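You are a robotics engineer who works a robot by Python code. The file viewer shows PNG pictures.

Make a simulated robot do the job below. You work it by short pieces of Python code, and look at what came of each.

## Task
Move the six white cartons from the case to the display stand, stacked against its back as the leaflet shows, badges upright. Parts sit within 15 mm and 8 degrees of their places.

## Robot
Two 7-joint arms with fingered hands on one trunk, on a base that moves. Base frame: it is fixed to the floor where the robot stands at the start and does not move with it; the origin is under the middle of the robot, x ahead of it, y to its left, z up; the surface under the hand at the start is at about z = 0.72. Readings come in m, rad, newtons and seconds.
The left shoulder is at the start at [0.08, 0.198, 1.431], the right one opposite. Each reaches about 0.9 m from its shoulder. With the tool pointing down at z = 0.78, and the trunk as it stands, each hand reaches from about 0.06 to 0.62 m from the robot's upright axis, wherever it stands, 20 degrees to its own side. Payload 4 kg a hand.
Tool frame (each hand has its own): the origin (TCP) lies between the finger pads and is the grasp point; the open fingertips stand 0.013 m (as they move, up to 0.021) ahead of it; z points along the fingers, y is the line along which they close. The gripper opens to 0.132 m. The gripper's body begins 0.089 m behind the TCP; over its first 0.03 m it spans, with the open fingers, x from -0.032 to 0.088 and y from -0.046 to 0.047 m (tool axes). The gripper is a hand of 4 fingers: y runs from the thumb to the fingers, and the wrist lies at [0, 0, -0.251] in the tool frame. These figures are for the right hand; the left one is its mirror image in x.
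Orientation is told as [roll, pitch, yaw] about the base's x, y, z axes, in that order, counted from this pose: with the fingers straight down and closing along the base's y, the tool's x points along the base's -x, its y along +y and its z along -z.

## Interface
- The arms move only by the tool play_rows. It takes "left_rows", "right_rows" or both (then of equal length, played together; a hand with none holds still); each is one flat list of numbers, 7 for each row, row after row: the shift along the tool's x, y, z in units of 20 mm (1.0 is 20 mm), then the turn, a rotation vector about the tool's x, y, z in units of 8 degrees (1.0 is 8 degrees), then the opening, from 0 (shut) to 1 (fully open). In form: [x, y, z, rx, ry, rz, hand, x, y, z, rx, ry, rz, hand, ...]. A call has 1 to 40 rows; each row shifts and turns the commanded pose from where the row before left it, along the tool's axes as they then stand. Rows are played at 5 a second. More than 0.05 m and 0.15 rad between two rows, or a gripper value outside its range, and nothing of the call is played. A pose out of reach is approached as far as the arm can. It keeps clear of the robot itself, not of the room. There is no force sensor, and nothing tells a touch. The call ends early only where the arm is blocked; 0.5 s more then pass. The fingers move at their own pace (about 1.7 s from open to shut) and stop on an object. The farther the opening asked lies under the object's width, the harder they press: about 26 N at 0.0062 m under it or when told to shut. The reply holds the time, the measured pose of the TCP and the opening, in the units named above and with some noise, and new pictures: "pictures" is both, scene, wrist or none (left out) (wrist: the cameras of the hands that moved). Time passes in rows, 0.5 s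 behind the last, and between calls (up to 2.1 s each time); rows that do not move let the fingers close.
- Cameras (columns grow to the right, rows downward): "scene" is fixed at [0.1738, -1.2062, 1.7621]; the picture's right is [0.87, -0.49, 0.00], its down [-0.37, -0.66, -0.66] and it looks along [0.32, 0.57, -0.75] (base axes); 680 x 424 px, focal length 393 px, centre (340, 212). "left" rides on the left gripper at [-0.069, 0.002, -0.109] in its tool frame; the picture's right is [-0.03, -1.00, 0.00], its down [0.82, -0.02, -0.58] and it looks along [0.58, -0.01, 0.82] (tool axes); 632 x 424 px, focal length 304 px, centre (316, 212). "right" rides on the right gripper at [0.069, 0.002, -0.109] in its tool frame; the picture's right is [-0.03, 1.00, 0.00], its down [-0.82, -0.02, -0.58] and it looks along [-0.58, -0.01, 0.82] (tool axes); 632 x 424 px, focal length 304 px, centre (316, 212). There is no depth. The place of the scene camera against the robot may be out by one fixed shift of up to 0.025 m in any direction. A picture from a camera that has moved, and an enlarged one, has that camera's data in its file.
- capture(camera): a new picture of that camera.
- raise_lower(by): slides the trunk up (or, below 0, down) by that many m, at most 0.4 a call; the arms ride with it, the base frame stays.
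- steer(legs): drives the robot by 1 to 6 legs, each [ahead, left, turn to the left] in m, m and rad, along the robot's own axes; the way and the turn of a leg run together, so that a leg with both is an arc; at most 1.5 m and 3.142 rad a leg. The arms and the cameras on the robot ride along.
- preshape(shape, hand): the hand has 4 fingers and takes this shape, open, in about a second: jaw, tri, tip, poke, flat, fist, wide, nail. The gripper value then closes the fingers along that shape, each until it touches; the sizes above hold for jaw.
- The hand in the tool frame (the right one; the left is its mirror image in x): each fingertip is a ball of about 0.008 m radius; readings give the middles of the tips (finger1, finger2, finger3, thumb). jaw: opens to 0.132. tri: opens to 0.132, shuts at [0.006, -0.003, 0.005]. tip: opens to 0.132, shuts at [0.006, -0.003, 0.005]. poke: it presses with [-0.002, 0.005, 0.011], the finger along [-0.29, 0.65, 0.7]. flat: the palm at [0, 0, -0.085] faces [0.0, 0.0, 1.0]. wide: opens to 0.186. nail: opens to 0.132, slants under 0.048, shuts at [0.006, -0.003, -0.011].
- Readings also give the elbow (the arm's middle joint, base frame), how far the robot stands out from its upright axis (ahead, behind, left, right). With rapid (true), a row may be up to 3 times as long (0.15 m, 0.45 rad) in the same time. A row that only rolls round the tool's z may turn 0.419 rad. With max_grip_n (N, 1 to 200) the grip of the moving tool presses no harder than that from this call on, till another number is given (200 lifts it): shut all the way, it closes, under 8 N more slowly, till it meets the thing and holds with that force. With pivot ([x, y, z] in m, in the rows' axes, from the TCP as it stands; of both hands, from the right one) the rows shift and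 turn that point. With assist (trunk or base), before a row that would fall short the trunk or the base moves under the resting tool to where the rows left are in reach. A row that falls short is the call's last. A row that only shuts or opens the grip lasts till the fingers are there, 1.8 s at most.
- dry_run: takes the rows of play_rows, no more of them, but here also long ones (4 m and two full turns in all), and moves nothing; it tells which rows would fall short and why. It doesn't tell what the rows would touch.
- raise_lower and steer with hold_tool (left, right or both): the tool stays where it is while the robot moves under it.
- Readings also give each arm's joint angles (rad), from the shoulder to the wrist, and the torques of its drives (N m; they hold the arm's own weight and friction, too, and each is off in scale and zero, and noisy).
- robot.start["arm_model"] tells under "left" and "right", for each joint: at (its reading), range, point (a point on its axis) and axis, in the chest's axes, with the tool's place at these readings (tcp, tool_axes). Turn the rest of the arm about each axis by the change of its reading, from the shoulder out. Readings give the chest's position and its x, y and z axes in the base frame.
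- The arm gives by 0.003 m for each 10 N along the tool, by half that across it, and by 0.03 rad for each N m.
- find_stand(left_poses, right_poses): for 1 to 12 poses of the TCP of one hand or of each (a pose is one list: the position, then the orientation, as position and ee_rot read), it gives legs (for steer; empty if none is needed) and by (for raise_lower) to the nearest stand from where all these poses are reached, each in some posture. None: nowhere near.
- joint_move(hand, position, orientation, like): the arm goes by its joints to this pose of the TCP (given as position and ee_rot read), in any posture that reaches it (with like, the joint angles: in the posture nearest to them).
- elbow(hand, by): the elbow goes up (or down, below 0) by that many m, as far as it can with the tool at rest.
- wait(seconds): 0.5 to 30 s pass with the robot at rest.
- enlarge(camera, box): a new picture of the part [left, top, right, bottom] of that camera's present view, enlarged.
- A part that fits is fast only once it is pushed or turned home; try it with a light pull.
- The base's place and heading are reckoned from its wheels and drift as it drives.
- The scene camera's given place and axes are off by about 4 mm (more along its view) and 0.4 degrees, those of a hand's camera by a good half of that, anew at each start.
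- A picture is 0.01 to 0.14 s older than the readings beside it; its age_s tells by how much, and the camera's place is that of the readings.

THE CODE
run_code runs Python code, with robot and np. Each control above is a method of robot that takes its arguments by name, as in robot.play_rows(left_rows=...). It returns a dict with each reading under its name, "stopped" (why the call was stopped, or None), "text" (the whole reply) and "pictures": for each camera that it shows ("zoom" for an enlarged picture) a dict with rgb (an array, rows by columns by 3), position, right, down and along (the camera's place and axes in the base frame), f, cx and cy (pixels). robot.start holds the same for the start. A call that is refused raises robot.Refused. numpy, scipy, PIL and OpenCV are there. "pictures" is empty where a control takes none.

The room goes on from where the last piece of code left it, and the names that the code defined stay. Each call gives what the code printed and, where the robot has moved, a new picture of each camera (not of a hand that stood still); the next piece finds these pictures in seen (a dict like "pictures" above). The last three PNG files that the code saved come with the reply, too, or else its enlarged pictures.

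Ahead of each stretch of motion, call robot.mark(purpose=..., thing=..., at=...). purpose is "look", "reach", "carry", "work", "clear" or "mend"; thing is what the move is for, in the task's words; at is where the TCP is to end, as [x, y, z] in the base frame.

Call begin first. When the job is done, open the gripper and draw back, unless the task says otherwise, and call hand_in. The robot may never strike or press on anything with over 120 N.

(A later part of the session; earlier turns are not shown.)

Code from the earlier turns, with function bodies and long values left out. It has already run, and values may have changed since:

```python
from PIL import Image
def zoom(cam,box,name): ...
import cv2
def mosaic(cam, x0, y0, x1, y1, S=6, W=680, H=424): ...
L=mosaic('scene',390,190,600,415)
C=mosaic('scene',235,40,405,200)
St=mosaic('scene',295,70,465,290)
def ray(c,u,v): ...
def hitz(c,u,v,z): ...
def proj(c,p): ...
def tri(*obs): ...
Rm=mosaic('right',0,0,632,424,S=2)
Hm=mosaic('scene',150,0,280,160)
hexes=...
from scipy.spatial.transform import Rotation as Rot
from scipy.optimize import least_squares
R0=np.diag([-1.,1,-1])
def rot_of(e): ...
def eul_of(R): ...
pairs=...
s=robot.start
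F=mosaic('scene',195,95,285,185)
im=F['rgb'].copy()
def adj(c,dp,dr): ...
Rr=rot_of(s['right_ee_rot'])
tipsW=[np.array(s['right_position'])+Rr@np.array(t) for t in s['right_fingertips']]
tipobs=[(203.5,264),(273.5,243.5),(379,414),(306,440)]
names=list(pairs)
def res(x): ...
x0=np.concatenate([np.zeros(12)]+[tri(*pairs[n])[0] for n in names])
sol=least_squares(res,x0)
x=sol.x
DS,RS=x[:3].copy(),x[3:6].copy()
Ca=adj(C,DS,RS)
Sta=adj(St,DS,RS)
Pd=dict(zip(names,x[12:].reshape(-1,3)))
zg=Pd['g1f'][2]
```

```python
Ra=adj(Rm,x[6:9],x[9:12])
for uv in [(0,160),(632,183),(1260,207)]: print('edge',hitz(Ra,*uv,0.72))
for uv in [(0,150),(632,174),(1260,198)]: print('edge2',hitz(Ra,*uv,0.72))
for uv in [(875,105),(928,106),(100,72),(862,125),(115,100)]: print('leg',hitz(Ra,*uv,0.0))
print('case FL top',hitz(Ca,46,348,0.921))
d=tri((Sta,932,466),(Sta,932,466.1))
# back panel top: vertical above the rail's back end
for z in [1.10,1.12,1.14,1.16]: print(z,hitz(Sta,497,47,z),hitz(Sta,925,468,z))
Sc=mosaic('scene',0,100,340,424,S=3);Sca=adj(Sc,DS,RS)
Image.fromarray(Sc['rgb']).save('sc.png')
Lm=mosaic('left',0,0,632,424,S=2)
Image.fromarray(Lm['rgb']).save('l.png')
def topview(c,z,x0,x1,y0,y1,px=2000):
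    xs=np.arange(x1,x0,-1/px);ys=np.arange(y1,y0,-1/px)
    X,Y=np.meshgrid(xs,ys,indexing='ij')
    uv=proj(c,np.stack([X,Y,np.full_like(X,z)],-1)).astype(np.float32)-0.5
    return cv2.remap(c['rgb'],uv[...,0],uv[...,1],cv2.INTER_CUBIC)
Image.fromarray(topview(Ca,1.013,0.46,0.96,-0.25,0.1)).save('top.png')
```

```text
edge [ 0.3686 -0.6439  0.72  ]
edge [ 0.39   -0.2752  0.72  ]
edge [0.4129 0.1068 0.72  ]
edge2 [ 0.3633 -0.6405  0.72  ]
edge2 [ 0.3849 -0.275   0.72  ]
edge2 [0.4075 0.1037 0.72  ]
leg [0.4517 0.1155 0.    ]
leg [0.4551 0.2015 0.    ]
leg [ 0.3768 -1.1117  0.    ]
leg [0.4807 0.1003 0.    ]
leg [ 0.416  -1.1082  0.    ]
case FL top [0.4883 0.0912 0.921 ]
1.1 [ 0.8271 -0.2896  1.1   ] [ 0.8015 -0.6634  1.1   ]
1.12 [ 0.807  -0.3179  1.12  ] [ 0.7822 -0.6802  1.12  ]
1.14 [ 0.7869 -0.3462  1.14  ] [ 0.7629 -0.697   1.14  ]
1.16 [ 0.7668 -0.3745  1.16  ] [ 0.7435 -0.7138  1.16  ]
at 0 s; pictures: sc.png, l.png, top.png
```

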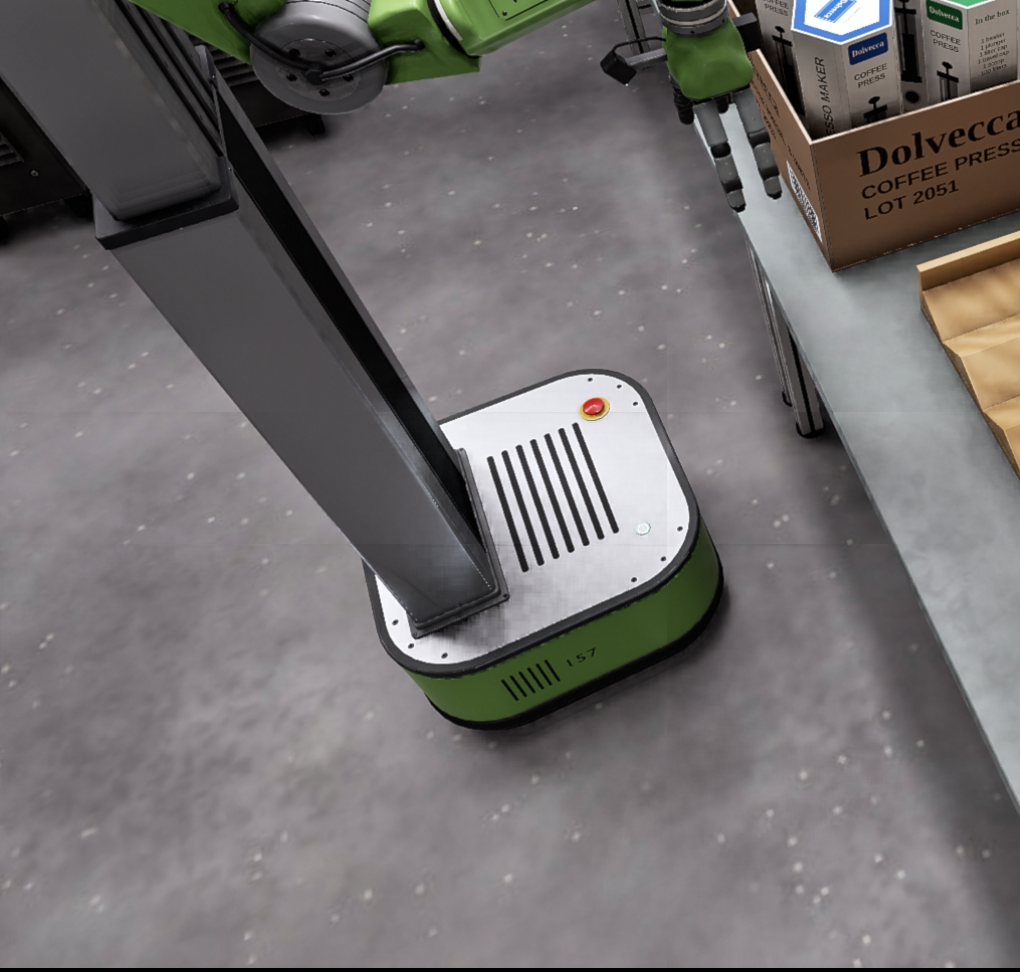

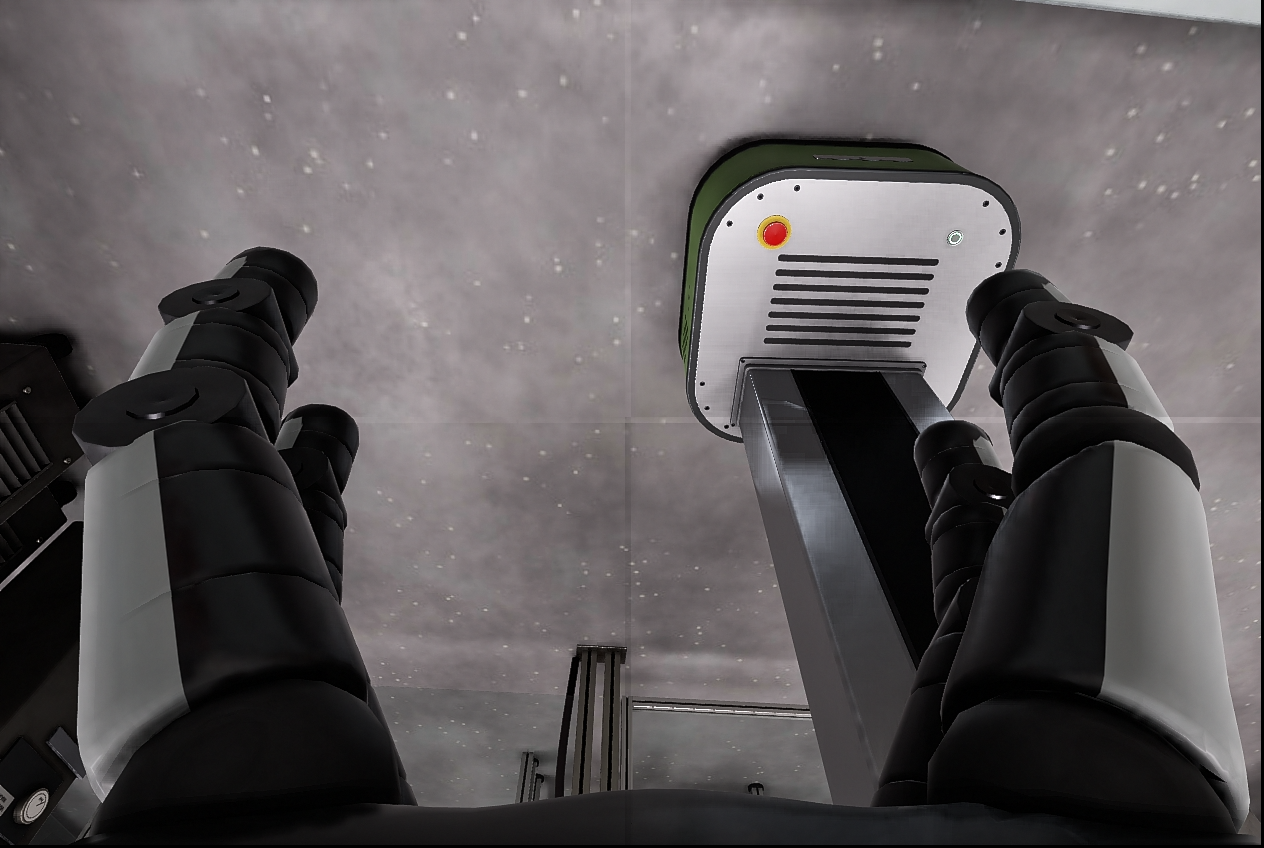

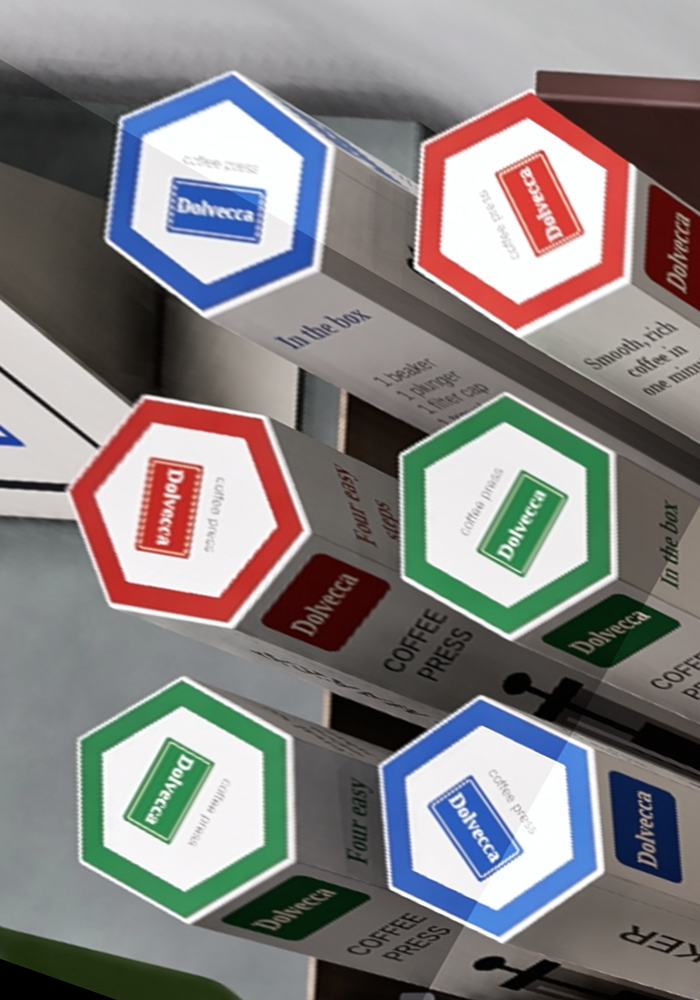

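```python
p,e=tri((Sca,593,408),(Lm,775,233));print('estop',p,e)
p,e=tri((Sca,643,528),(Lm,955,238));print('btn',p,e)
zb=p[2]
for uv in [(860,167),(697,280),(1020,230),(740,358),(925,362),(740,185),(1000,185)]: print(uv,hitz(Lm,*uv,zb))
for uv in [(412,637),(508,597),(465,450),(560,636),(690,480)]: print(uv,hitz(Sca,*uv,zb))
AM=robot.start['arm_model']
def rv(a,t):
    K=np.array([[0,-a[2],a[1]],[a[2],0,-a[0]],[-a[1],a[0],0]])
    return np.eye(3)+np.sin(t)*K+(1-np.cos(t))*K@K
class Arm:
    def __init__(s,h):
        m=AM[h];s.q0=np.array(m['at']);s.lim=np.array(m['range']);s.P=np.array(m['point']);s.A=np.array(m['axis']);s.A/=np.linalg.norm(s.A,axis=1)[:,None]
        s.t=np.array(m['tcp']);s.R=Rot.from_matrix(np.array(m['tool_axes']).T).as_matrix()
    def fk(s,q):
        R=np.eye(3);t=np.zeros(3);P=[];A=[]
        for i in range(7):
            P.append(R@s.P[i]+t);A.append(R@s.A[i])
            Ri=rv(s.A[i],q[i]-s.q0[i]);t=t+R@(s.P[i]-Ri@s.P[i]);R=R@Ri
        return R@s.t+t,R@s.R,np.array(P),np.array(A)
AR=Arm('right');AL=Arm('left')
for A in (AR,AL):
    p,R,P,Ax=A.fk(np.zeros(7));print(p);print(R);print(P);print(Ax)
```

```text
estop [0.1439 0.125  0.257 ] [0.0010881914892295992, 0.0010881914892295645]
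btn [ 0.1437 -0.128   0.2542] [0.002486308812735065, 0.0024863088127352042]
(860, 167) [0.2308 0.0275 0.2542]
(697, 280) [0.0708 0.2268 0.2542]
(1020, 230) [ 0.1545 -0.214   0.2542]
(740, 358) [-0.0564  0.1478  0.2542]
(925, 362) [-0.0564 -0.1462  0.2542]
(740, 185) [0.2044 0.1813 0.2542]
(1000, 185) [ 0.213  -0.1638  0.2542]
(412, 637) [-0.1843 -0.1431  0.2542]
(508, 597) [-0.0545 -0.1459  0.2542]
(465, 450) [-0.0513  0.1431  0.2542]
(560, 636) [-0.0065 -0.2413  0.2542]
(690, 480) [ 0.2344 -0.0813  0.2542]
[ 0.0795 -0.1975 -0.8921]
[[ 0.0001  1.      0.0008]
 [ 1.     -0.0001  0.0001]
 [ 0.0001  0.0008 -1.    ]]
[[ 0.0786 -0.1976  0.1002]
 [ 0.0787 -0.1976  0.0002]
 [ 0.0789 -0.1976 -0.1677]
 [ 0.115  -0.1975 -0.3356]
 [ 0.0791 -0.1976 -0.4332]
 [ 0.0792 -0.1975 -0.6407]
 [ 0.0793 -0.1975 -0.7107]]
[[ 0.0009  0.0001 -1.    ]
 [-0.     -1.     -0.0001]
 [-0.     -1.     -0.0001]
 [-0.     -1.     -0.0001]
 [ 0.0009  0.0001 -1.    ]
 [ 0.0004 -0.8659 -0.5002]
 [ 0.0008  0.0001 -1.    ]]
[ 0.0796  0.1973 -0.8922]
[[-0.0001  1.      0.001 ]
 [ 1.      0.0001 -0.0001]
 [-0.0001  0.001  -1.    ]]
[[ 0.0786  0.1974  0.1003]
 [ 0.0787  0.1975  0.0002]
 [ 0.0789  0.1975 -0.1678]
 [ 0.1151  0.1974 -0.3356]
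 [ 0.0791  0.1974 -0.4333]
 [ 0.0793  0.1974 -0.6408]
 [ 0.0794  0.1973 -0.7108]]
[[-0.0009 -0.0001  1.    ]
 [-0.     -1.     -0.    ]
 [-0.     -1.     -0.    ]
 [-0.     -1.     -0.    ]
 [-0.0008  0.0001  1.    ]
 [-0.0004 -0.8659  0.5002]
 [-0.001   0.0001  1.    ]]
at 0 s; pictures: none, as the robot has not moved
```

```python
def Rz(t): return rv([0,0,1],t)
def wrap(a): return (a+np.pi)%(2*np.pi)-np.pi
L1=0.1679;L2=np.hypot(0.0361,0.1679);o2=np.arctan2(0.0361,0.1679);L3=np.hypot(0.0358,0.3051);o3=np.arctan2(-0.0358,0.3051)
def ik(h,p,R,phi,sg,el=1):
    # p,R in chest frame; phi = q2+q3+q4 ; sg = sign of q6
    A=AR if h=='right' else AL
    sh=np.array([0.0787,-0.1976 if h=='right' else 0.1975,0.0002])
    W=p-0.2514*R[:,2]-sh
    az=np.arctan2(W[1],W[0]);r=np.hypot(W[0],W[1])
    ex=r-L3*np.sin(phi+o3);ez=-W[2]-L3*np.cos(phi+o3)
    d2=ex*ex+ez*ez;c=(d2-L1**2-L2**2)/(2*L1*L2)
    if abs(c)>1: return None
    b=el*np.arccos(c)
    q2=np.arctan2(ex,ez)-np.arctan2(L2*np.sin(b),L1+L2*np.cos(b));q3=b-o2;q4=phi-q2-q3
    Rf=Rz(az)@rv([0,-1,0],phi)
    M=Rf.T@R@np.array([[0,1,0],[1,0,0],[0,0,-1.]])
    s_=1 if h=='right' else -1
    a5=np.array([0,0,-s_*1.]);a6=np.array([0,-0.8660,-0.5*s_])
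    cb=M[2,2];c6=(cb-0.25)/0.75
    if c6<-1: return None
    q6=sg*np.arccos(min(c6,1))
    v=rv(a6,q6)@a5;w=M@a5
    q5=-s_*wrap(np.arctan2(w[1],w[0])-np.arctan2(v[1],v[0]))
    N=(rv(a5,q5)@rv(a6,q6)).T@M
    q7=-s_*np.arctan2(N[1,0],N[0,0])
    return np.array([-s_*az,q2,q3,q4,q5,q6,q7])
for h,A in (('right',AR),('left',AL)):
    p,R,_,_=A.fk(A.q0);print(ik(h,p,R,A.q0[1:4].sum(),np.sign(A.q0[5])),A.q0)
YAW=np.radians(-3.5)
ex=np.array([np.cos(YAW),np.sin(YAW),0]);ey=np.array([-np.sin(YAW),np.cos(YAW),0]);ez=np.array([0,0,1.])
Rplace=np.column_stack([ez,-ey,ex])
print(np.linalg.det(Rplace))
def Rpick(psi):
    xx=np.array([np.cos(psi),np.sin(psi),0]);zz=np.array([0,0,-1.]);return np.column_stack([xx,np.cross(zz,xx),zz])
ZT=1.013
UP=dict(G1=-119,B1=-55.5,R1=-99,G2=60.4,B2=-6.8,R2=116)
CP={n:np.array([hitz(Ca,*uv,ZT) for uv in h]).mean(0) for n,h in hexes.items()};print(CP)
back_c=np.array([0.7718,-0.5248,0.7321+0.0625]);PITCH=0.1095;LEN=0.29
slots=dict(L=back_c+ey*PITCH,M=back_c,R=back_c-ey*PITCH,GL=back_c+ey*PITCH/2+ez*0.094,GR=back_c-ey*PITCH/2+ez*0.094,T=back_c+ez*0.188)
def tochest(p,R,st):
    Rb=Rz(st[2]);return Rb.T@(p-np.array([st[0],st[1],st[3]])),Rb.T@R
def sols(h,p,R,st,sg):
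    A=AR if h=='right' else AL
    pc,Rc=tochest(p,R,st);out=[]
    for phi in np.radians(np.arange(-20,170,2)):
        q=ik(h,pc,Rc,phi,sg)
        if q is not None and np.all(q[:4]>A.lim[:4,0]) and np.all(q[:4]<A.lim[:4,1]) and abs(q[5])<2.86: out.append(q)
    return np.array(out)
def show(n,o):
    print(n,'none' if len(o)==0 else (np.degrees(o[0]).round().astype(int).tolist(),np.degrees(o[-1]).round().astype(int).tolist()))
for sg in (-1,1):
  st=(0.10,-0.02,0,1.3);print('sg',sg)
  for n in CP:
    s2=st if n not in('B2','R2') else (0.11,0,0.52,1.3)
    show(n,sols('right',CP[n]-0.02*ez,Rpick(np.radians(UP[n])),s2,sg))
  for n in slots: show(n,sols('right',slots[n]-ex*(LEN-0.02+0.04),Rplace,(0.10,-0.02,0,1.2),sg))
```

```text
[ 0.2614 -0.6965  1.1513  1.47    0.9747 -2.4877 -0.8577] [ 0.2616 -0.6973  1.1517  1.4703  0.9763 -2.4901 -0.8561]
[ 0.4659 -0.7298  1.1659  1.4806  2.1787  2.4725 -2.9998] [ 0.4663 -0.7306  1.1662  1.4811  2.1764  2.4745 -3.0021]
1.0
{'G1': array([0.5602, 0.0067, 1.013 ]), 'B1': array([ 0.5511, -0.1462,  1.013 ]), 'R1': array([0.7051, 0.0061, 1.013 ]), 'G2': array([ 0.7026, -0.1537,  1.013 ]), 'B2': array([ 0.8633, -0.009 ,  1.013 ]), 'R2': array([ 0.8537, -0.1615,  1.013 ])}
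sg -1
G1 ([-30, -7, 92, 30, 63, -151, -58], [-30, -5, 83, 40, 74, -164, -47])
B1 none
R1 ([-23, 38, 60, 2, 43, -124, -104], [-23, 47, 13, 58, 74, -164, -74])
G2 ([-7, 22, 77, 5, 48, -131, 84], [-7, 25, 48, 45, 74, -164, 110])
B2 ([18, 49, 44, 4, 42, -121, 150], [18, 54, 11, 47, 59, -146, 168])
R2 ([33, 40, 56, 4, 43, -124, 15], [33, 52, 4, 62, 74, -164, 45])
L ([76, -64, 75, 51, 124, -89, -3], [76, -35, 14, 99, 119, -87, 13])
M ([83, -41, 92, 6, 126, -98, -5], [83, -8, -5, 97, 120, -95, 23])
R ([86, -10, 65, 6, 124, -100, 3], [86, 11, -4, 75, 122, -99, 22])
GL ([81, -65, 80, 65, 120, -92, 17], [81, -29, 15, 112, 116, -92, 36])
GR ([85, -42, 93, 25, 122, -98, 16], [85, -10, 15, 95, 118, -98, 40])
T ([83, -63, 93, 63, 118, -95, 33], [83, -4, -6, 131, 114, -97, 60])
sg 1
G1 ([-30, -7, 92, 30, 117, 151, -3], [-30, -5, 83, 40, 106, 164, -14])
B1 none
R1 ([-23, 38, 60, 2, 137, 124, -11], [-23, 47, 13, 58, 106, 164, -42])
G2 ([-7, 22, 77, 5, 132, 131, 169], [-7, 25, 48, 45, 106, 164, 143])
B2 ([18, 49, 44, 4, 138, 121, -113], [18, 54, 11, 47, 121, 146, -130])
R2 ([33, 40, 56, 4, 137, 124, 108], [33, 52, 4, 62, 106, 164, 77])
L ([76, -64, 75, 51, -108, 89, 125], [76, -35, 14, 99, -112, 87, 142])
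M ([83, -41, 92, 6, -114, 98, 116], [83, -8, -5, 97, -118, 95, 145])
R ([86, -10, 65, 6, -118, 100, 121], [86, 11, -4, 75, -119, 99, 141])
GL ([81, -65, 80, 65, -115, 92, 142], [81, -29, 15, 112, -119, 92, 161])
GR ([85, -42, 93, 25, -118, 98, 136], [85, -10, 15, 95, -121, 98, 160])
T ([83, -63, 93, 63, -120, 95, 155], [83, -4, -6, 131, -125, 97, -179])
at 0 s; pictures: none, as the robot has not moved
```

```python
rs=np.arange(0.25,0.66,0.025)
for tilt in (0,10):
  print('tilt',tilt);print('      ',' '.join('%4.0f'%(r*1000) for r in rs))
  for dz in np.arange(0.25,-0.31,-0.05):
    row=[]
    for r in rs:
        R=rv([0,-1,0],np.radians(tilt))@Rpick(np.pi)
        W=np.array([0.0787+r,-0.1976,dz]);o=sols('right',W+0.2514*R[:,2],R,(0,0,0,0),-1)
        row.append('   .' if len(o)==0 else '%4.0f'%np.degrees(np.abs(o[:,5]).min()))
    print('%5.2f '%dz,' '.join(row))
```

```text
tilt 0
        250  275  300  325  350  375  400  425  450  475  500  525  550  575  600  625  650
 0.25     .    .    .    .    .    .    .    .    .    .    .    .    .    .    .    .    .
 0.20     .    .    .    .    .    .    .    .    .    .    .    .    .    .  157    .    .
 0.15     .    .    .    .    .    .    .    .    .    .    .    .    .  164  151  131    .
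 0.10     .    .    .    .    .    .    .    .    .    .    .    .  164  157  146  134    .
 0.05     .    .    .    .    .    .    .    .    .    .  157  157  151  146  138  131    .
 0.00     .    .    .    .    .    .    .    .    .  151  146  142  138  134  131  124    .
-0.05     .    .    .    .    .    .    .  157  146  138  134  131  131  128  121  115    .
-0.10   157  157  157  157  157  151  146  138  134  124  124  121  121  118  112  107    .
-0.15   138  134  138  138  134  131  128  124  118  115  115  112  112  109  104   93    .
-0.20   124  121  121  121  121  118  115  109  107  107  107  104  104  101   96    .    .
-0.25   109  107  107  107  107  104  101   98   98   98   98   96   93   91    .    .    .
-0.30    93   93   93   93   93   88   88   91   91   91   88   88   83    .    .    .    .
tilt 10
        250  275  300  325  350  375  400  425  450  475  500  525  550  575  600  625  650
 0.25     .    .    .    .    .    .    .    .    .    .    .    .  164  146    .    .    .
 0.20     .    .    .    .    .    .    .    .    .    .    .  164  157  146  134    .    .
 0.15     .    .    .    .    .    .    .    .    .  164  157  151  146  138  131  115    .
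 0.10     .    .    .    .    .    .    .    .    .  151  146  142  138  134  128  118    .
 0.05     .    .    .    .    .    .    .    .  157  142  134  134  131  128  121  115    .
 0.00     .    .    .    .    .    .  164  151  142  131  128  124  121  118  115  109    .
-0.05   164  164  157  157  151  146  142  134  128  121  118  115  115  112  107  101    .
-0.10   134  134  134  134  134  131  128  121  118  109  109  107  107  104   98   93    .
-0.15   121  118  121  121  118  115  112  109  104  101  101   98   98   96   91   80    .
-0.20   109  107  107  107  107  104  101   96   93   93   93   91   91   88   83    .    .
-0.25    96   93   93   93   93   91   88   85   85   85   85   83   80   78    .    .    .
-0.30    80   80   80   80   80   75   75   78   78   78   75   75   71    .    .    .    .
at 0 s; pictures: none, as the robot has not moved
```

```python
from scipy.spatial.transform import Slerp
state=dict(robot.start)
def upd(r):
    global state
    state=r
    print('t',r['time'],'stopped',r['stopped'],'| p',r['right_position'],'rot',r['right_ee_rot'],'w',r['right_gripper_width'])
    print('   q',np.degrees(r['right_joint angles']).round().tolist(),'tau',r['right_joint torques'],'base',r['robot x, y, heading'],'chest',r['chest position'])
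    return r
def cur(): return np.array(state['right_position']),rot_of(state['right_ee_rot'])
def stand_now():
    b=state['robot x, y, heading'];return (b[0],b[1],b[2],state['chest position'][2])
def path(wps,win=2.0,piv=0.0):
    # wps: list of (p,R,grip,v,w[,minrows]); first is the start
    P=[np.array(w[0])+piv*w[1][:,2] for w in wps];Rs=Rot.from_matrix([w[1] for w in wps]);G=[w[2] for w in wps]
    T=[0.]
    for i in range(1,len(wps)):
        a=(Rs[i-1].inv()*Rs[i]).magnitude();d=max(np.linalg.norm(P[i]-P[i-1]),np.linalg.norm(np.array(wps[i][0])-wps[i-1][0]))
        T.append(T[-1]+max(d/wps[i][3],a/wps[i][4],wps[i][5] if len(wps[i])>5 else 1e-3))
    T=np.array(T);n=int(np.ceil(T[-1]+win));sl=Slerp(T,Rs);P=np.array(P);out=[]
    for k in range(1,n+1):
        t=k*(T[-1]+win)/n;ts=np.clip(t-win*(np.arange(20)+.5)/20,0,T[-1])
        p=np.array([np.interp(ts,T,P[:,j]).mean() for j in range(3)]);R=sl(ts).mean().as_matrix()
        out.append((p-piv*R[:,2],R,float(np.interp(ts,T,G).mean())))
    return out
def rows(poses,p0=None,R0_=None):
    if p0 is None: p0,R0_=cur()
    out=[];p,R=p0,R0_
    for q,S,g in poses:
        d=R.T@(q-p);w=Rot.from_matrix(R.T@S).as_rotvec()
        assert np.linalg.norm(d)<0.0499 and np.linalg.norm(w)<0.1499,(d,w)
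        out+=list(d/0.02)+list(w/np.radians(8))+[min(1,max(0,g))];p,R=q,S
    return [float(v) for v in out]
FW=0.108
def hexplanes(c,axis,up,length,F=None):
    F=F or FW;side=np.cross(axis,up);N=[np.cos(a)*side+np.sin(a)*up for a in np.radians(np.arange(0,360,60))]
    D=[n@c+F/2 for n in N];N+=[-axis,axis];D+=[-axis@c,axis@c+length]
    return np.array(N),np.array(D)
def box(o,ax,ay,lo,hi):
    A=np.array([ax,ay,ez]);return np.vstack([A,-A]),np.concatenate([A@o+hi,-(A@o+lo)])
cy_=np.radians(-3.9);cx_=np.array([np.cos(cy_),np.sin(cy_),0]);cyy=np.array([-np.sin(cy_),np.cos(cy_),0]);co=np.array([0.4667,-0.2275,0.72])
OBS={}
OBS['caseF']=box(co,cx_,cyy,[0,0,0],[0.004,0.32,0.201]);OBS['caseB']=box(co,cx_,cyy,[0.466,0,0],[0.47,0.32,0.201])
OBS['caseR']=box(co,cx_,cyy,[0,0,0],[0.47,0.004,0.201]);OBS['caseL']=box(co,cx_,cyy,[0,0.316,0],[0.47,0.32,0.201])
so=np.array([0.7718,-0.5248,0.72])
OBS['back']=box(so,ex,ey,[0,-0.177,0],[0.015,0.177,0.421]);OBS['railL']=box(so,ex,ey,[-0.251,0.165,0],[0,0.177,0.075]);OBS['railR']=box(so,ex,ey,[-0.251,-0.177,0],[0,-0.165,0.075])
OBS['table']=box(np.array([0.385,-0.275,0.72]),ex,ey,[0,-1,-0.04],[0.6,2,0])
def setcartons(names):
    for n in CP:
        OBS.pop(n,None)
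        if n in names: a=np.radians(UP[n]);OBS[n]=hexplanes(CP[n],-ez,np.array([np.cos(a),np.sin(a),0]),LEN)
setcartons(CP)
print('leaflet',hitz(adj(L,DS,RS),(398-390)*6,(272-190)*6,0.72),hitz(adj(L,DS,RS),(491-390)*6,(406-190)*6,0.72),[hitz(adj(L,DS,RS),(458-390)*6,(198-190)*6,z) for z in (0.9,0.95,1.0)])
def carton_pts(depth):
    V=np.array([[np.cos(a),np.sin(a)] for a in np.radians(np.arange(0,361,60))])*FW/np.sqrt(3)
    ring=np.vstack([V[i]+(V[i+1]-V[i])*t for i in range(6) for t in np.arange(0,1,0.125)])
    pts=[np.column_stack([ring,np.full(len(ring),z)]) for z in np.linspace(-depth,LEN-depth,40)]
    pts+=[np.column_stack([ring*k,np.full(len(ring),LEN-depth)]) for k in (0.25,0.5,0.75)]
    return np.vstack(pts)
def hand_pts(w):
    pts=[];y=w/2+0.008
    for sx in(-1,1):
        for sy in(-1,1):
            for (yy,zz,r) in [(y,0.009,0.008),(y,-0.003,0.009),(y-0.001,-0.016,0.010),(y-0.006,-0.032,0.010),(y-0.01,-0.048,0.012),(0.042,-0.07,0.012),(0.033,-0.088,0.013)]: pts.append([sx*0.018,sy*yy,zz,r])
    for zz in(-0.11,-0.13):
        for sx in(-1,1):
            for sy in(-1,1): pts.append([sx*0.015,sy*0.027,zz,0.022])
    pts+=[[0.072,0,-0.112,0.022],[-0.045,0,-0.15,0.022],[0,0,-0.17,0.045],[0,0,-0.21,0.055],[0,0,-0.25,0.065]]
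    return np.array(pts)
def check(poses,st,depth=None,skip=(),w=None,verbose=True):
    cp=carton_pts(depth) if depth is not None else None
    for i,(p,R,g) in enumerate(poses):
        hp=hand_pts(w if w else g*0.132);Hh=hp[:,:3]@R.T+p
        dh=min((float((((Hh@N.T)-D).max(1)-hp[:,3]).min()),n) for n,(N,D) in OBS.items() if n not in skip)
        dc=(9,'')
        if cp is not None:
            Q=cp@R.T+p;dc=min((float(((Q@N.T)-D).max(1).min()),n) for n,(N,D) in OBS.items() if n not in skip)
        o=sols('right',p,R,st,-1)
        o=o[(np.abs(o[:,6])<3.0)&(np.abs(o[:,4])<2.86)] if len(o) else o
        print(i,p.round(3),'hand %.3f %s'%dh,'carton %.3f %s'%dc,'NONE' if len(o)==0 else 'n=%d %s'%(len(o),np.degrees(o[len(o)//2]).round().astype(int).tolist()))
def Rcarry(psi,pitch,yaw=YAW):
    # psi: roll as heading of tool x when upright; pitch swings the far end toward heading yaw
    return Rz(yaw)@rv([0,-1,0],np.radians(pitch))@Rpick(np.radians(psi)-yaw)
def byend(e,R,depth=0.016): return np.array(e)-(LEN-depth)*R[:,2]
print(Rcarry(-3.5,90)-Rplace)
st=(-0.02,-0.10,0,1.43);n='B1';setcartons([k for k in CP if k!=n])
g=CP[n]-0.016*ez;Rg=Rpick(np.radians(UP[n]))
wps=[(g,Rg,0),(g+0.05*ez,Rg,0,0.025,.1),(g+0.23*ez,Rg,0,0.04,.1)]
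for e,psi,pit in [((0.575,-0.30,0.955),-42,3),((0.65,-0.44,0.92),-22,38),((0.735,-0.522,0.92),-3.5,90)]:
    R=Rcarry(psi,pit);wps.append((byend(e,R),R,0,0.04,0.11))
ps=path(wps,piv=0.13);check(ps,st,0.016,w=FW)
```

```text
leaflet [ 0.65   -0.7273  0.72  ] [ 0.628  -1.1522  0.72  ] [array([ 0.8691, -0.6871,  0.9   ]), array([ 0.8281, -0.7179,  0.95  ]), array([ 0.7872, -0.7486,  1.    ])]
[[ 0.  0.  0.]
 [-0.  0.  0.]
 [ 0.  0. -0.]]
0 [ 0.551 -0.146  1.003] hand 0.029 G2 carton 0.009 table n=12 [-17, 15, 49, 38, 45, -128, -152]
1 [ 0.551 -0.146  1.021] hand 0.029 G2 carton 0.013 caseF n=12 [-17, 15, 52, 38, 48, -131, -150]
2 [ 0.551 -0.146  1.049] hand 0.030 G2 carton 0.013 caseF n=12 [-17, 15, 53, 40, 53, -138, -145]
3 [ 0.551 -0.146  1.084] hand 0.054 G1 carton 0.013 caseF n=10 [-17, 15, 61, 33, 56, -142, -142]
4 [ 0.551 -0.146  1.123] hand 0.093 G1 carton 0.013 caseF n=8 [-17, 17, 69, 26, 59, -146, -139]
5 [ 0.551 -0.146  1.162] hand 0.132 G1 carton 0.013 caseF n=6 [-17, 20, 75, 19, 63, -151, -135]
6 [ 0.551 -0.147  1.2  ] hand 0.170 G1 carton 0.013 caseF n=3 [-17, 24, 79, 13, 67, -157, -130]
7 [ 0.552 -0.164  1.223] hand 0.174 back carton 0.023 G2 n=2 [-15, 26, 81, 11, 73, -162, -128]
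8 [ 0.554 -0.198  1.228] hand 0.170 back carton 0.032 caseF n=2 [-11, 24, 85, 8, 70, -160, -137]
9 [ 0.557 -0.237  1.228] hand 0.167 back carton 0.031 caseR n=1 [-7, 22, 88, 7, 68, -157, -147]
10 [ 0.559 -0.275  1.228] hand 0.165 back carton 0.031 caseR n=2 [-3, 20, 88, 12, 71, -161, -152]
11 [ 0.554 -0.305  1.223] hand 0.170 back carton 0.027 caseR n=2 [0, 13, 90, 18, 68, -158, -161]
12 [ 0.542 -0.325  1.212] hand 0.181 back carton 0.035 caseR n=2 [3, 3, 88, 38, 70, -161, -164]
13 [ 0.53  -0.344  1.199] hand 0.173 G2 carton 0.055 caseR n=1 [5, -4, 79, 59, 73, -163, -167]
14 [ 0.517 -0.364  1.185] hand 0.159 G2 carton 0.076 caseR n=3 [8, -19, 90, 59, 54, -139, 167]
15 [ 0.505 -0.385  1.17 ] hand 0.163 G2 carton 0.096 caseR n=7 [13, -21, 77, 79, 55, -137, 159]
16 [ 0.493 -0.406  1.154] hand 0.186 G2 carton 0.090 back n=13 [18, -21, 63, 94, 55, -132, 149]
17 [ 0.483 -0.424  1.137] hand 0.202 caseF carton 0.080 back n=14 [23, -27, 59, 100, 51, -118, 134]
18 [ 0.476 -0.435  1.116] hand 0.181 caseF carton 0.070 back n=15 [27, -37, 61, 99, 46, -100, 118]
19 [ 0.47  -0.442  1.094] hand 0.157 caseF carton 0.060 back n=13 [30, -43, 59, 100, 43, -84, 104]
20 [ 0.465 -0.45   1.071] hand 0.148 caseF carton 0.052 back n=12 [33, -43, 49, 103, 45, -71, 91]
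21 [ 0.462 -0.458  1.047] hand 0.156 caseF carton 0.045 back n=11 [37, -47, 51, 96, 52, -57, 73]
22 [ 0.459 -0.466  1.022] hand 0.165 caseF carton 0.040 back n=11 [40, -50, 54, 86, 65, -47, 50]
23 [ 0.458 -0.475  0.997] hand 0.168 railR carton 0.037 back n=13 [44, -53, 63, 68, 88, -44, 20]
24 [ 0.458 -0.485  0.971] hand 0.145 railR carton 0.035 back n=14 [47, -47, 60, 57, 108, -48, -1]
25 [ 0.459 -0.495  0.945] hand 0.122 railR carton 0.035 back n=13 [50, -39, 59, 40, 126, -57, -18]
26 [ 0.461 -0.503  0.926] hand 0.103 railL carton 0.036 back n=11 [51, -29, 51, 32, 135, -66, -26]
27 [ 0.462 -0.505  0.92 ] hand 0.097 railL carton 0.037 back n=11 [52, -25, 47, 30, 138, -68, -28]
at 0 s; pictures: none, as the robot has not moved
```

```python
import scipy.sparse as sp, time
from scipy.interpolate import CubicSpline
def rvN(a,t):
    K=np.array([[0,-a[2],a[1]],[a[2],0,-a[0]],[-a[1],a[0],0]])
    return np.eye(3)+np.sin(t)[:,None,None]*K+(1-np.cos(t))[:,None,None]*(K@K)
def fkN(Q,st):
    n=len(Q);R=np.tile(Rz(st[2]),(n,1,1));t=np.tile([st[0],st[1],st[3]],(n,1)).astype(float);J=[]
    for i in range(7):
        J.append(R@AR.P[i]+t);Ri=rvN(AR.A[i],Q[:,i]-AR.q0[i])
        t=t+np.einsum('nij,nj->ni',R,AR.P[i]-Ri@AR.P[i]);R=R@Ri
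    return R@AR.t+t,R@AR.R,np.stack(J,1)
def sd_box(X,o,A,lo,hi):
    q=(X-o)@A.T;d=np.maximum(np.array(lo)-q,q-np.array(hi))
    return np.linalg.norm(np.maximum(d,0),axis=-1)+np.minimum(d.max(-1),0)
def sd_cyl(X,c,ax,r,l):
    q=X-c;h=q@ax;d=np.stack([np.linalg.norm(q-h[...,None]*ax,axis=-1)-r,np.maximum(-h,h-l)],-1)
    return np.linalg.norm(np.maximum(d,0),axis=-1)+np.minimum(d.max(-1),0)
AS=np.array([ex,ey,ez]);AC=np.array([cx_,cyy,ez])
def world(standing,placed,solid=True):
    W={'table':lambda X:sd_box(X,np.array([0.385,-0.275,0.72]),AS,[0,-1,-0.06],[0.7,2,0]),
       'back':lambda X:sd_box(X,so,AS,[0,-0.177,0],[0.03,0.177,0.421]),
       'tray':lambda X:sd_box(X,so,AS,[-0.251,-0.177,0],[0,0.177,0.075]),
       'leaf':lambda X:sd_box(X,so,AS,[-0.11,-0.65,0],[0.2,-0.2,0.25]),
       'wall':lambda X:0.20-(X-so)@ex}
    if solid: W['case']=lambda X:sd_box(X,co,AC,[0,0,0],[0.47,0.32,0.201])
    else:
        for k,(lo,hi) in dict(F=([0,0,0],[0.004,0.32,0.201]),B=([0.466,0,0],[0.47,0.32,0.201]),R=([0,0,0],[0.47,0.004,0.201]),L=([0,0.316,0],[0.47,0.32,0.201])).items():
            W['case'+k]=lambda X,lo=lo,hi=hi:sd_box(X,co,AC,lo,hi)
    for n in standing: W[n]=lambda X,n=n:sd_cyl(X,CP[n],-ez,0.0625,LEN)
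    for n in placed: W['s'+n]=lambda X,n=n:sd_cyl(X,slots[n],-ex,0.0625,LEN)
    return W
def body(held,w=0.125,depth=0.016):
    B=hand_pts(FW if held else w)
    if held:
        a=np.radians(np.arange(0,360,30));r=np.where(np.arange(12)%2==0,0.0625,0.054)
        ring=np.column_stack([r*np.cos(a),r*np.sin(a)])
        pts=[np.column_stack([ring,np.full(12,z),np.zeros(12)]) for z in np.linspace(-depth,LEN-depth,9)]
        pts.append([[0,0,LEN-depth,0]]);B=np.vstack([B]+pts)
    return B
MARG=np.radians([8,8,8,8,10,12,12])
def bestq(p,R,st,near=None):
    o=sols('right',p,R,st,-1)
    if len(o)==0: raise ValueError('no ik %s'%p)
    m=(np.minimum(o-AR.lim[:,0],AR.lim[:,1]-o)/MARG);sc=(1/np.maximum(m,1e-3)**2).sum(1)
    if near is not None: sc=sc+((o-near)**2).sum(1)*0.5
    return o[sc.argmin()]
def plan(pre,post,st,W,held,N=20,clear=0.03,via=(),q0=None):
    # pre, post: lists of fixed poses (p,R) at both ends
    qa=[];
    for p,R in pre: qa.append(bestq(p,R,st,qa[-1] if qa else q0))
    qb=[]
    for p,R in post: qb.append(bestq(p,R,st,qb[-1] if qb else None))
    qa=np.array(qa);qb=np.array(qb);B=body(held)
    K=np.array([qa[-1]]+[bestq(p,R,st) for p,R in via]+[qb[0]])
    X0=np.array([np.interp(np.linspace(0,len(K)-1,N+2)[1:-1],np.arange(len(K)),K[:,j]) for j in range(7)]).T
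    na=len(qa);M=N+na+len(qb);tip=(LEN-0.016) if held else 0
    def rs(x):
        Q=np.vstack([qa,x.reshape(N,7),qb]);p,R,J=fkN(Q,st);X=np.einsum('nij,kj->nki',R,B[:,:3])+p[:,None]
        D=np.stack([(f(X)-B[:,3]) for f in W.values()],-1)
        pen=np.sqrt((np.maximum(clear-D,0)**2).sum(1)+1e-12)*30
        lim=np.maximum(MARG-np.minimum(Q-AR.lim[:,0],AR.lim[:,1]-Q),0)*15
        sing=np.maximum(Q[:,5]+0.7,0)[:,None]*5
        rad=np.maximum(0.2-np.linalg.norm((J[:,5]-J[:,1])[:,:2],axis=1),0)[:,None]*15
        S=np.hstack([Q*0.6,p*5,(p+tip*R[:,:,2])*5,R[:,:,2]*1.0])
        d1=np.vstack([np.diff(S,axis=0),np.zeros((1,S.shape[1]))]);d2=np.vstack([np.zeros((1,S.shape[1])),np.diff(S,2,axis=0),np.zeros((1,S.shape[1]))])
        return np.hstack([pen,lim,sing,rad,d1,d2*2]).ravel()
    m=len(rs(X0.ravel()))//M
    Sp=sp.kron(sp.csr_matrix(np.abs(np.arange(M)[:,None]-na-np.arange(N)[None])<=1),np.ones((m,7)))
    so_=least_squares(rs,X0.ravel(),jac_sparsity=Sp,max_nfev=150)
    Q=np.vstack([qa,so_.x.reshape(N,7),qb]);p,R,J=fkN(Q,st)
    # take out the small model error at both ends
    e0=pre[-1][0]-p[na-1];e1=post[0][0]-p[na+N];f0=Rot.from_matrix(pre[-1][1]@R[na-1].T).as_rotvec();f1=Rot.from_matrix(post[0][1]@R[na+N].T).as_rotvec()
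    mid=[]
    for i in range(N):
        u=(i+1)/(N+1);mid.append((p[na+i]+e0*(1-u)+e1*u,Rot.from_rotvec(f0*(1-u)+f1*u).as_matrix()@R[na+i]))
    print('cost',round(so_.cost,3))
    return mid,Q
def report(poses,st,W,held,every=1):
    B=body(held)
    for i,w in enumerate(poses):
        if i%every and i!=len(poses)-1: continue
        p,R=w[0],w[1];X=B[:,:3]@R.T+p;d=min((float((f(X)-B[:,3]).min()),n) for n,f in W.items())
        o=sols('right',p,R,st,-1);o=o[(np.abs(o[:,6])<3.0)&(np.abs(o[:,4])<2.86)] if len(o) else o
        print(i,p.round(3),'end',(p+(LEN-0.016)*R[:,2]).round(3) if held else '','tilt %.0f'%np.degrees(np.arccos(-R[2,2])),'clr %.3f %s'%d,'NONE' if len(o)==0 else 'n=%d %s'%(len(o),np.degrees(o[len(o)//2]).round().astype(int).tolist()))
P1=(0.025,-0.02,np.radians(12),1.43)
n='R1';g=CP[n]-0.016*ez;Rg=Rpick(np.radians(UP[n]))
W=world(['G1','B1','G2','B2','R2'],[])
def seat(sl,out=0.0,up=0.0,depth=0.016): return slots[sl]-ex*(LEN-depth+out)+ez*up
t0=time.time()
mid,Q=plan([(g+0.26*ez,Rg),(g+0.29*ez,Rg)],[(seat('L',0.03,0.17),Rplace),(seat('L',0.028,0.14),Rplace)],P1,W,True,clear=0.028)
print(time.time()-t0);report(mid,P1,W,True);print(np.degrees(Q).round())
```

```text
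cost 1.793
40.06403732299805
0 [ 0.714 -0.007  1.3  ] end [0.722 0.008 1.027] tilt 3 clr 0.028 B2 n=4 [-5, 65, 40, 12, 69, -155, -77]
1 [ 0.719 -0.027  1.308] end [0.739 0.003 1.036] tilt 7 clr 0.028 B2 n=3 [-2, 61, 48, 11, 69, -152, -75]
2 [ 0.72  -0.052  1.312] end [ 0.755 -0.007  1.044] tilt 12 clr 0.033 B2 n=4 [1, 53, 56, 15, 73, -153, -71]
3 [ 0.716 -0.08   1.313] end [ 0.769 -0.019  1.051] tilt 17 clr 0.035 G2 n=5 [5, 44, 67, 15, 73, -148, -72]
4 [ 0.708 -0.11   1.312] end [ 0.78  -0.035  1.058] tilt 22 clr 0.031 G2 n=6 [10, 34, 73, 22, 77, -148, -68]
5 [ 0.696 -0.14   1.309] end [ 0.787 -0.053  1.066] tilt 27 clr 0.028 G2 n=7 [15, 24, 82, 27, 78, -144, -68]
6 [ 0.681 -0.171  1.304] end [ 0.791 -0.073  1.073] tilt 33 clr 0.027 G2 n=7 [20, 14, 82, 40, 84, -145, -62]
7 [ 0.662 -0.201  1.295] end [ 0.791 -0.094  1.078] tilt 38 clr 0.028 G2 n=7 [26, 7, 78, 55, 91, -147, -54]
8 [ 0.642 -0.23   1.284] end [ 0.788 -0.118  1.081] tilt 42 clr 0.028 G2 n=9 [33, 1, 73, 68, 95, -145, -49]
9 [ 0.619 -0.258  1.27 ] end [ 0.783 -0.142  1.083] tilt 47 clr 0.029 G2 n=12 [39, -2, 64, 82, 100, -143, -42]
10 [ 0.596 -0.284  1.254] end [ 0.777 -0.168  1.084] tilt 52 clr 0.029 G2 n=13 [46, -9, 61, 89, 101, -137, -39]
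11 [ 0.571 -0.307  1.235] end [ 0.769 -0.193  1.084] tilt 57 clr 0.028 G2 n=14 [53, -16, 59, 95, 101, -130, -38]
12 [ 0.547 -0.327  1.214] end [ 0.761 -0.218  1.082] tilt 61 clr 0.027 G2 n=14 [60, -23, 57, 98, 101, -122, -36]
13 [ 0.523 -0.343  1.188] end [ 0.752 -0.243  1.076] tilt 66 clr 0.027 G2 n=14 [67, -31, 56, 98, 102, -116, -33]
14 [ 0.502 -0.355  1.159] end [ 0.744 -0.266  1.066] tilt 70 clr 0.029 back n=14 [72, -39, 58, 95, 103, -109, -31]
15 [ 0.484 -0.365  1.127] end [ 0.738 -0.291  1.054] tilt 75 clr 0.027 back n=12 [77, -44, 57, 91, 105, -104, -27]
16 [ 0.474 -0.374  1.093] end [ 0.737 -0.319  1.041] tilt 79 clr 0.027 back n=12 [81, -48, 56, 85, 108, -97, -22]
17 [ 0.47  -0.382  1.06 ] end [ 0.739 -0.348  1.026] tilt 83 clr 0.031 back n=12 [82, -49, 57, 77, 111, -91, -17]
18 [ 0.47  -0.388  1.027] end [ 0.743 -0.376  1.009] tilt 86 clr 0.031 back n=13 [82, -53, 65, 60, 117, -85, -16]
19 [ 0.472 -0.394  0.995] end [ 0.746 -0.399  0.989] tilt 89 clr 0.031 back n=14 [80, -49, 64, 50, 123, -81, -13]
[[  -8.   61.   40.   13.   63. -151.  -88.]
 [  -8.   66.   38.   12.   68. -157.  -84.]
 [  -5.   66.   42.   10.   66. -152.  -79.]
 [  -2.   61.   48.   11.   68. -151.  -76.]
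 [   1.   53.   56.   14.   72. -152.  -72.]
 [   5.   44.   64.   20.   76. -152.  -68.]
 [  10.   34.   70.   27.   80. -152.  -65.]
 [  15.   25.   75.   36.   85. -151.  -61.]
 [  20.   16.   77.   45.   88. -150.  -58.]
 [  26.    7.   78.   55.   91. -147.  -55.]
 [  33.   -1.   77.   65.   94. -143.  -51.]
 [  39.   -8.   74.   74.   95. -138.  -48.]
 [  46.  -15.   71.   82.   97. -133.  -45.]
 [  53.  -21.   66.   89.   99. -127.  -41.]
 [  60.  -26.   61.   95.  100. -121.  -38.]
 [  66.  -30.   56.   99.  102. -116.  -33.]
 [  72.  -34.   50.  101.  104. -110.  -28.]
 [  77.  -36.   44.  101.  106. -105.  -22.]
 [  81.  -37.   38.   98.  108.  -99.  -16.]
 [  82.  -36.   32.   95.  110.  -92.  -10.]
 [  81.  -35.   27.   89.  113.  -85.   -5.]
 [  80.  -32.   23.   83.  118.  -80.   -2.]
 [  78.  -29.   21.   76.  122.  -77.   -3.]
 [  78.  -26.   22.   66.  126.  -78.   -9.]]
at 0 s; pictures: none, as the robot has not moved
```

```python
def shift_pose(p,R,sa,sb):
    # pose that the hand must have at stand sa, so that it is (p,R) after riding to stand sb
    pc,Rc=tochest(p,R,sb);Rb=Rz(sa[2]);return Rb@pc+np.array([sa[0],sa[1],sa[3]]),Rb@Rc
S0=stand_now();print(S0)
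hov=(CP['R1']+0.085*ez,Rpick(np.radians(UP['R1'])))
ph,Rh=shift_pose(*hov,S0,P1);print(ph)
p0,Rc=cur()
Rmid=rv([0,-1,0],np.radians(10))@Rpick(np.radians(200))
wps=[(p0,Rc,1),(np.array([0.44,-0.255,1.085]),Rmid,1,0.04,0.12),(ph,Rh,1,0.04,0.12)]
ps=path(wps,win=3);W=world(list(CP),[]);report(ps,S0,W,False)
r=robot.dry_run(right_rows=rows(ps));print(r['text'])
print([hitz(Sca,*uv,0) for uv in [(320,135),(75,210),(0,245)]])
```

```text
(-0.0004, -0.0016, -0.003, 1.4301)
[ 0.67   -0.1195  1.0981]
0 [ 0.372 -0.274  0.992] end  tilt 0 clr 0.093 case n=10 [14, -41, 69, 81, 55, -141, -50]
1 [ 0.382 -0.271  1.006] end  tilt 2 clr 0.093 B1 n=8 [13, -40, 71, 81, 56, -142, -51]
2 [ 0.399 -0.266  1.029] end  tilt 4 clr 0.082 B1 n=8 [12, -38, 72, 82, 59, -146, -52]
3 [ 0.421 -0.26   1.057] end  tilt 7 clr 0.073 B1 n=7 [10, -38, 79, 78, 58, -144, -57]
4 [ 0.446 -0.249  1.076] end  tilt 8 clr 0.067 B1 n=7 [8, -34, 81, 73, 60, -146, -60]
5 [ 0.473 -0.235  1.086] end  tilt 8 clr 0.062 B1 n=6 [6, -25, 77, 70, 64, -150, -60]
6 [ 0.503 -0.218  1.089] end  tilt 7 clr 0.057 B1 n=6 [3, -18, 77, 60, 62, -148, -66]
7 [ 0.534 -0.2    1.09 ] end  tilt 6 clr 0.056 B1 n=7 [0, -10, 79, 47, 57, -142, -75]
8 [ 0.565 -0.182  1.092] end  tilt 5 clr 0.058 B1 n=10 [-2, 1, 73, 40, 56, -141, -80]
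9 [ 0.595 -0.164  1.094] end  tilt 3 clr 0.061 B1 n=10 [-4, 13, 64, 35, 54, -140, -85]
10 [ 0.626 -0.146  1.096] end  tilt 2 clr 0.064 B1 n=10 [-6, 25, 52, 33, 53, -138, -91]
11 [ 0.65  -0.131  1.097] end  tilt 1 clr 0.066 B1 n=10 [-7, 37, 39, 33, 52, -137, -96]
12 [ 0.665 -0.122  1.098] end  tilt 0 clr 0.068 B1 n=9 [-8, 43, 35, 25, 47, -131, -103]
13 [ 0.67  -0.119  1.098] end  tilt 0 clr 0.068 B1 n=8 [-8, 46, 30, 27, 48, -131, -103]
every row is in reach
right fingertips at the last pose, as now bent (base frame): [[0.593, -0.109, 1.093], [0.606, -0.076, 1.093], [0.744, -0.129, 1.093], [0.731, -0.163, 1.093]]
[array([-0.1849,  1.4471,  0.    ]), array([-0.6857,  1.4376,  0.    ]), array([-0.8268,  1.393 ,  0.    ])]
at 0 s; pictures: scene
```

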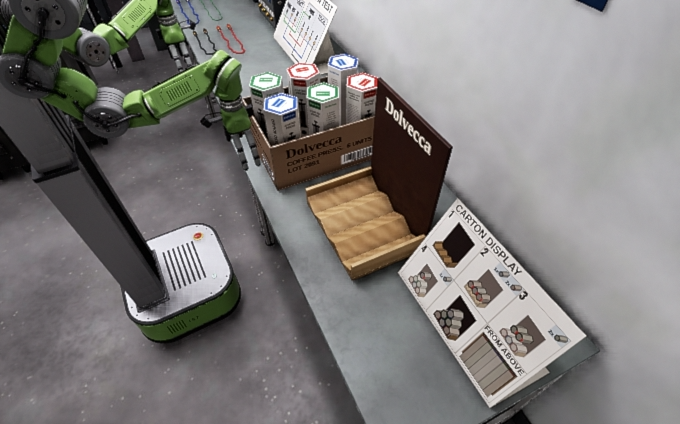

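```python
Bm0=mosaic('scene',120,215,245,345)
robot.mark(purpose='reach',thing='red carton',at=[float(v) for v in ph])
r=upd(robot.play_rows(right_rows=rows(ps)))
Wm1=mosaic('right',0,0,632,424,S=2);Image.fromarray(Wm1['rgb']).save('w1.png')
```

```text
t 3.3 stopped None | p [0.6696, -0.1191, 1.0962] rot [-0.002, 0.005, 1.201] w 0.1319
   q [-8.0, 44.0, 31.0, 31.0, 49.0, -133.0, -102.0] tau [0.22, 18.93, 13.07, 5.25, -0.05, 0.0, 0.0] base [-0.0004, -0.0016, -0.003] chest [0.0039, 0.0008, 1.4325]
at 3 s; pictures: scene, right, w1.png
```

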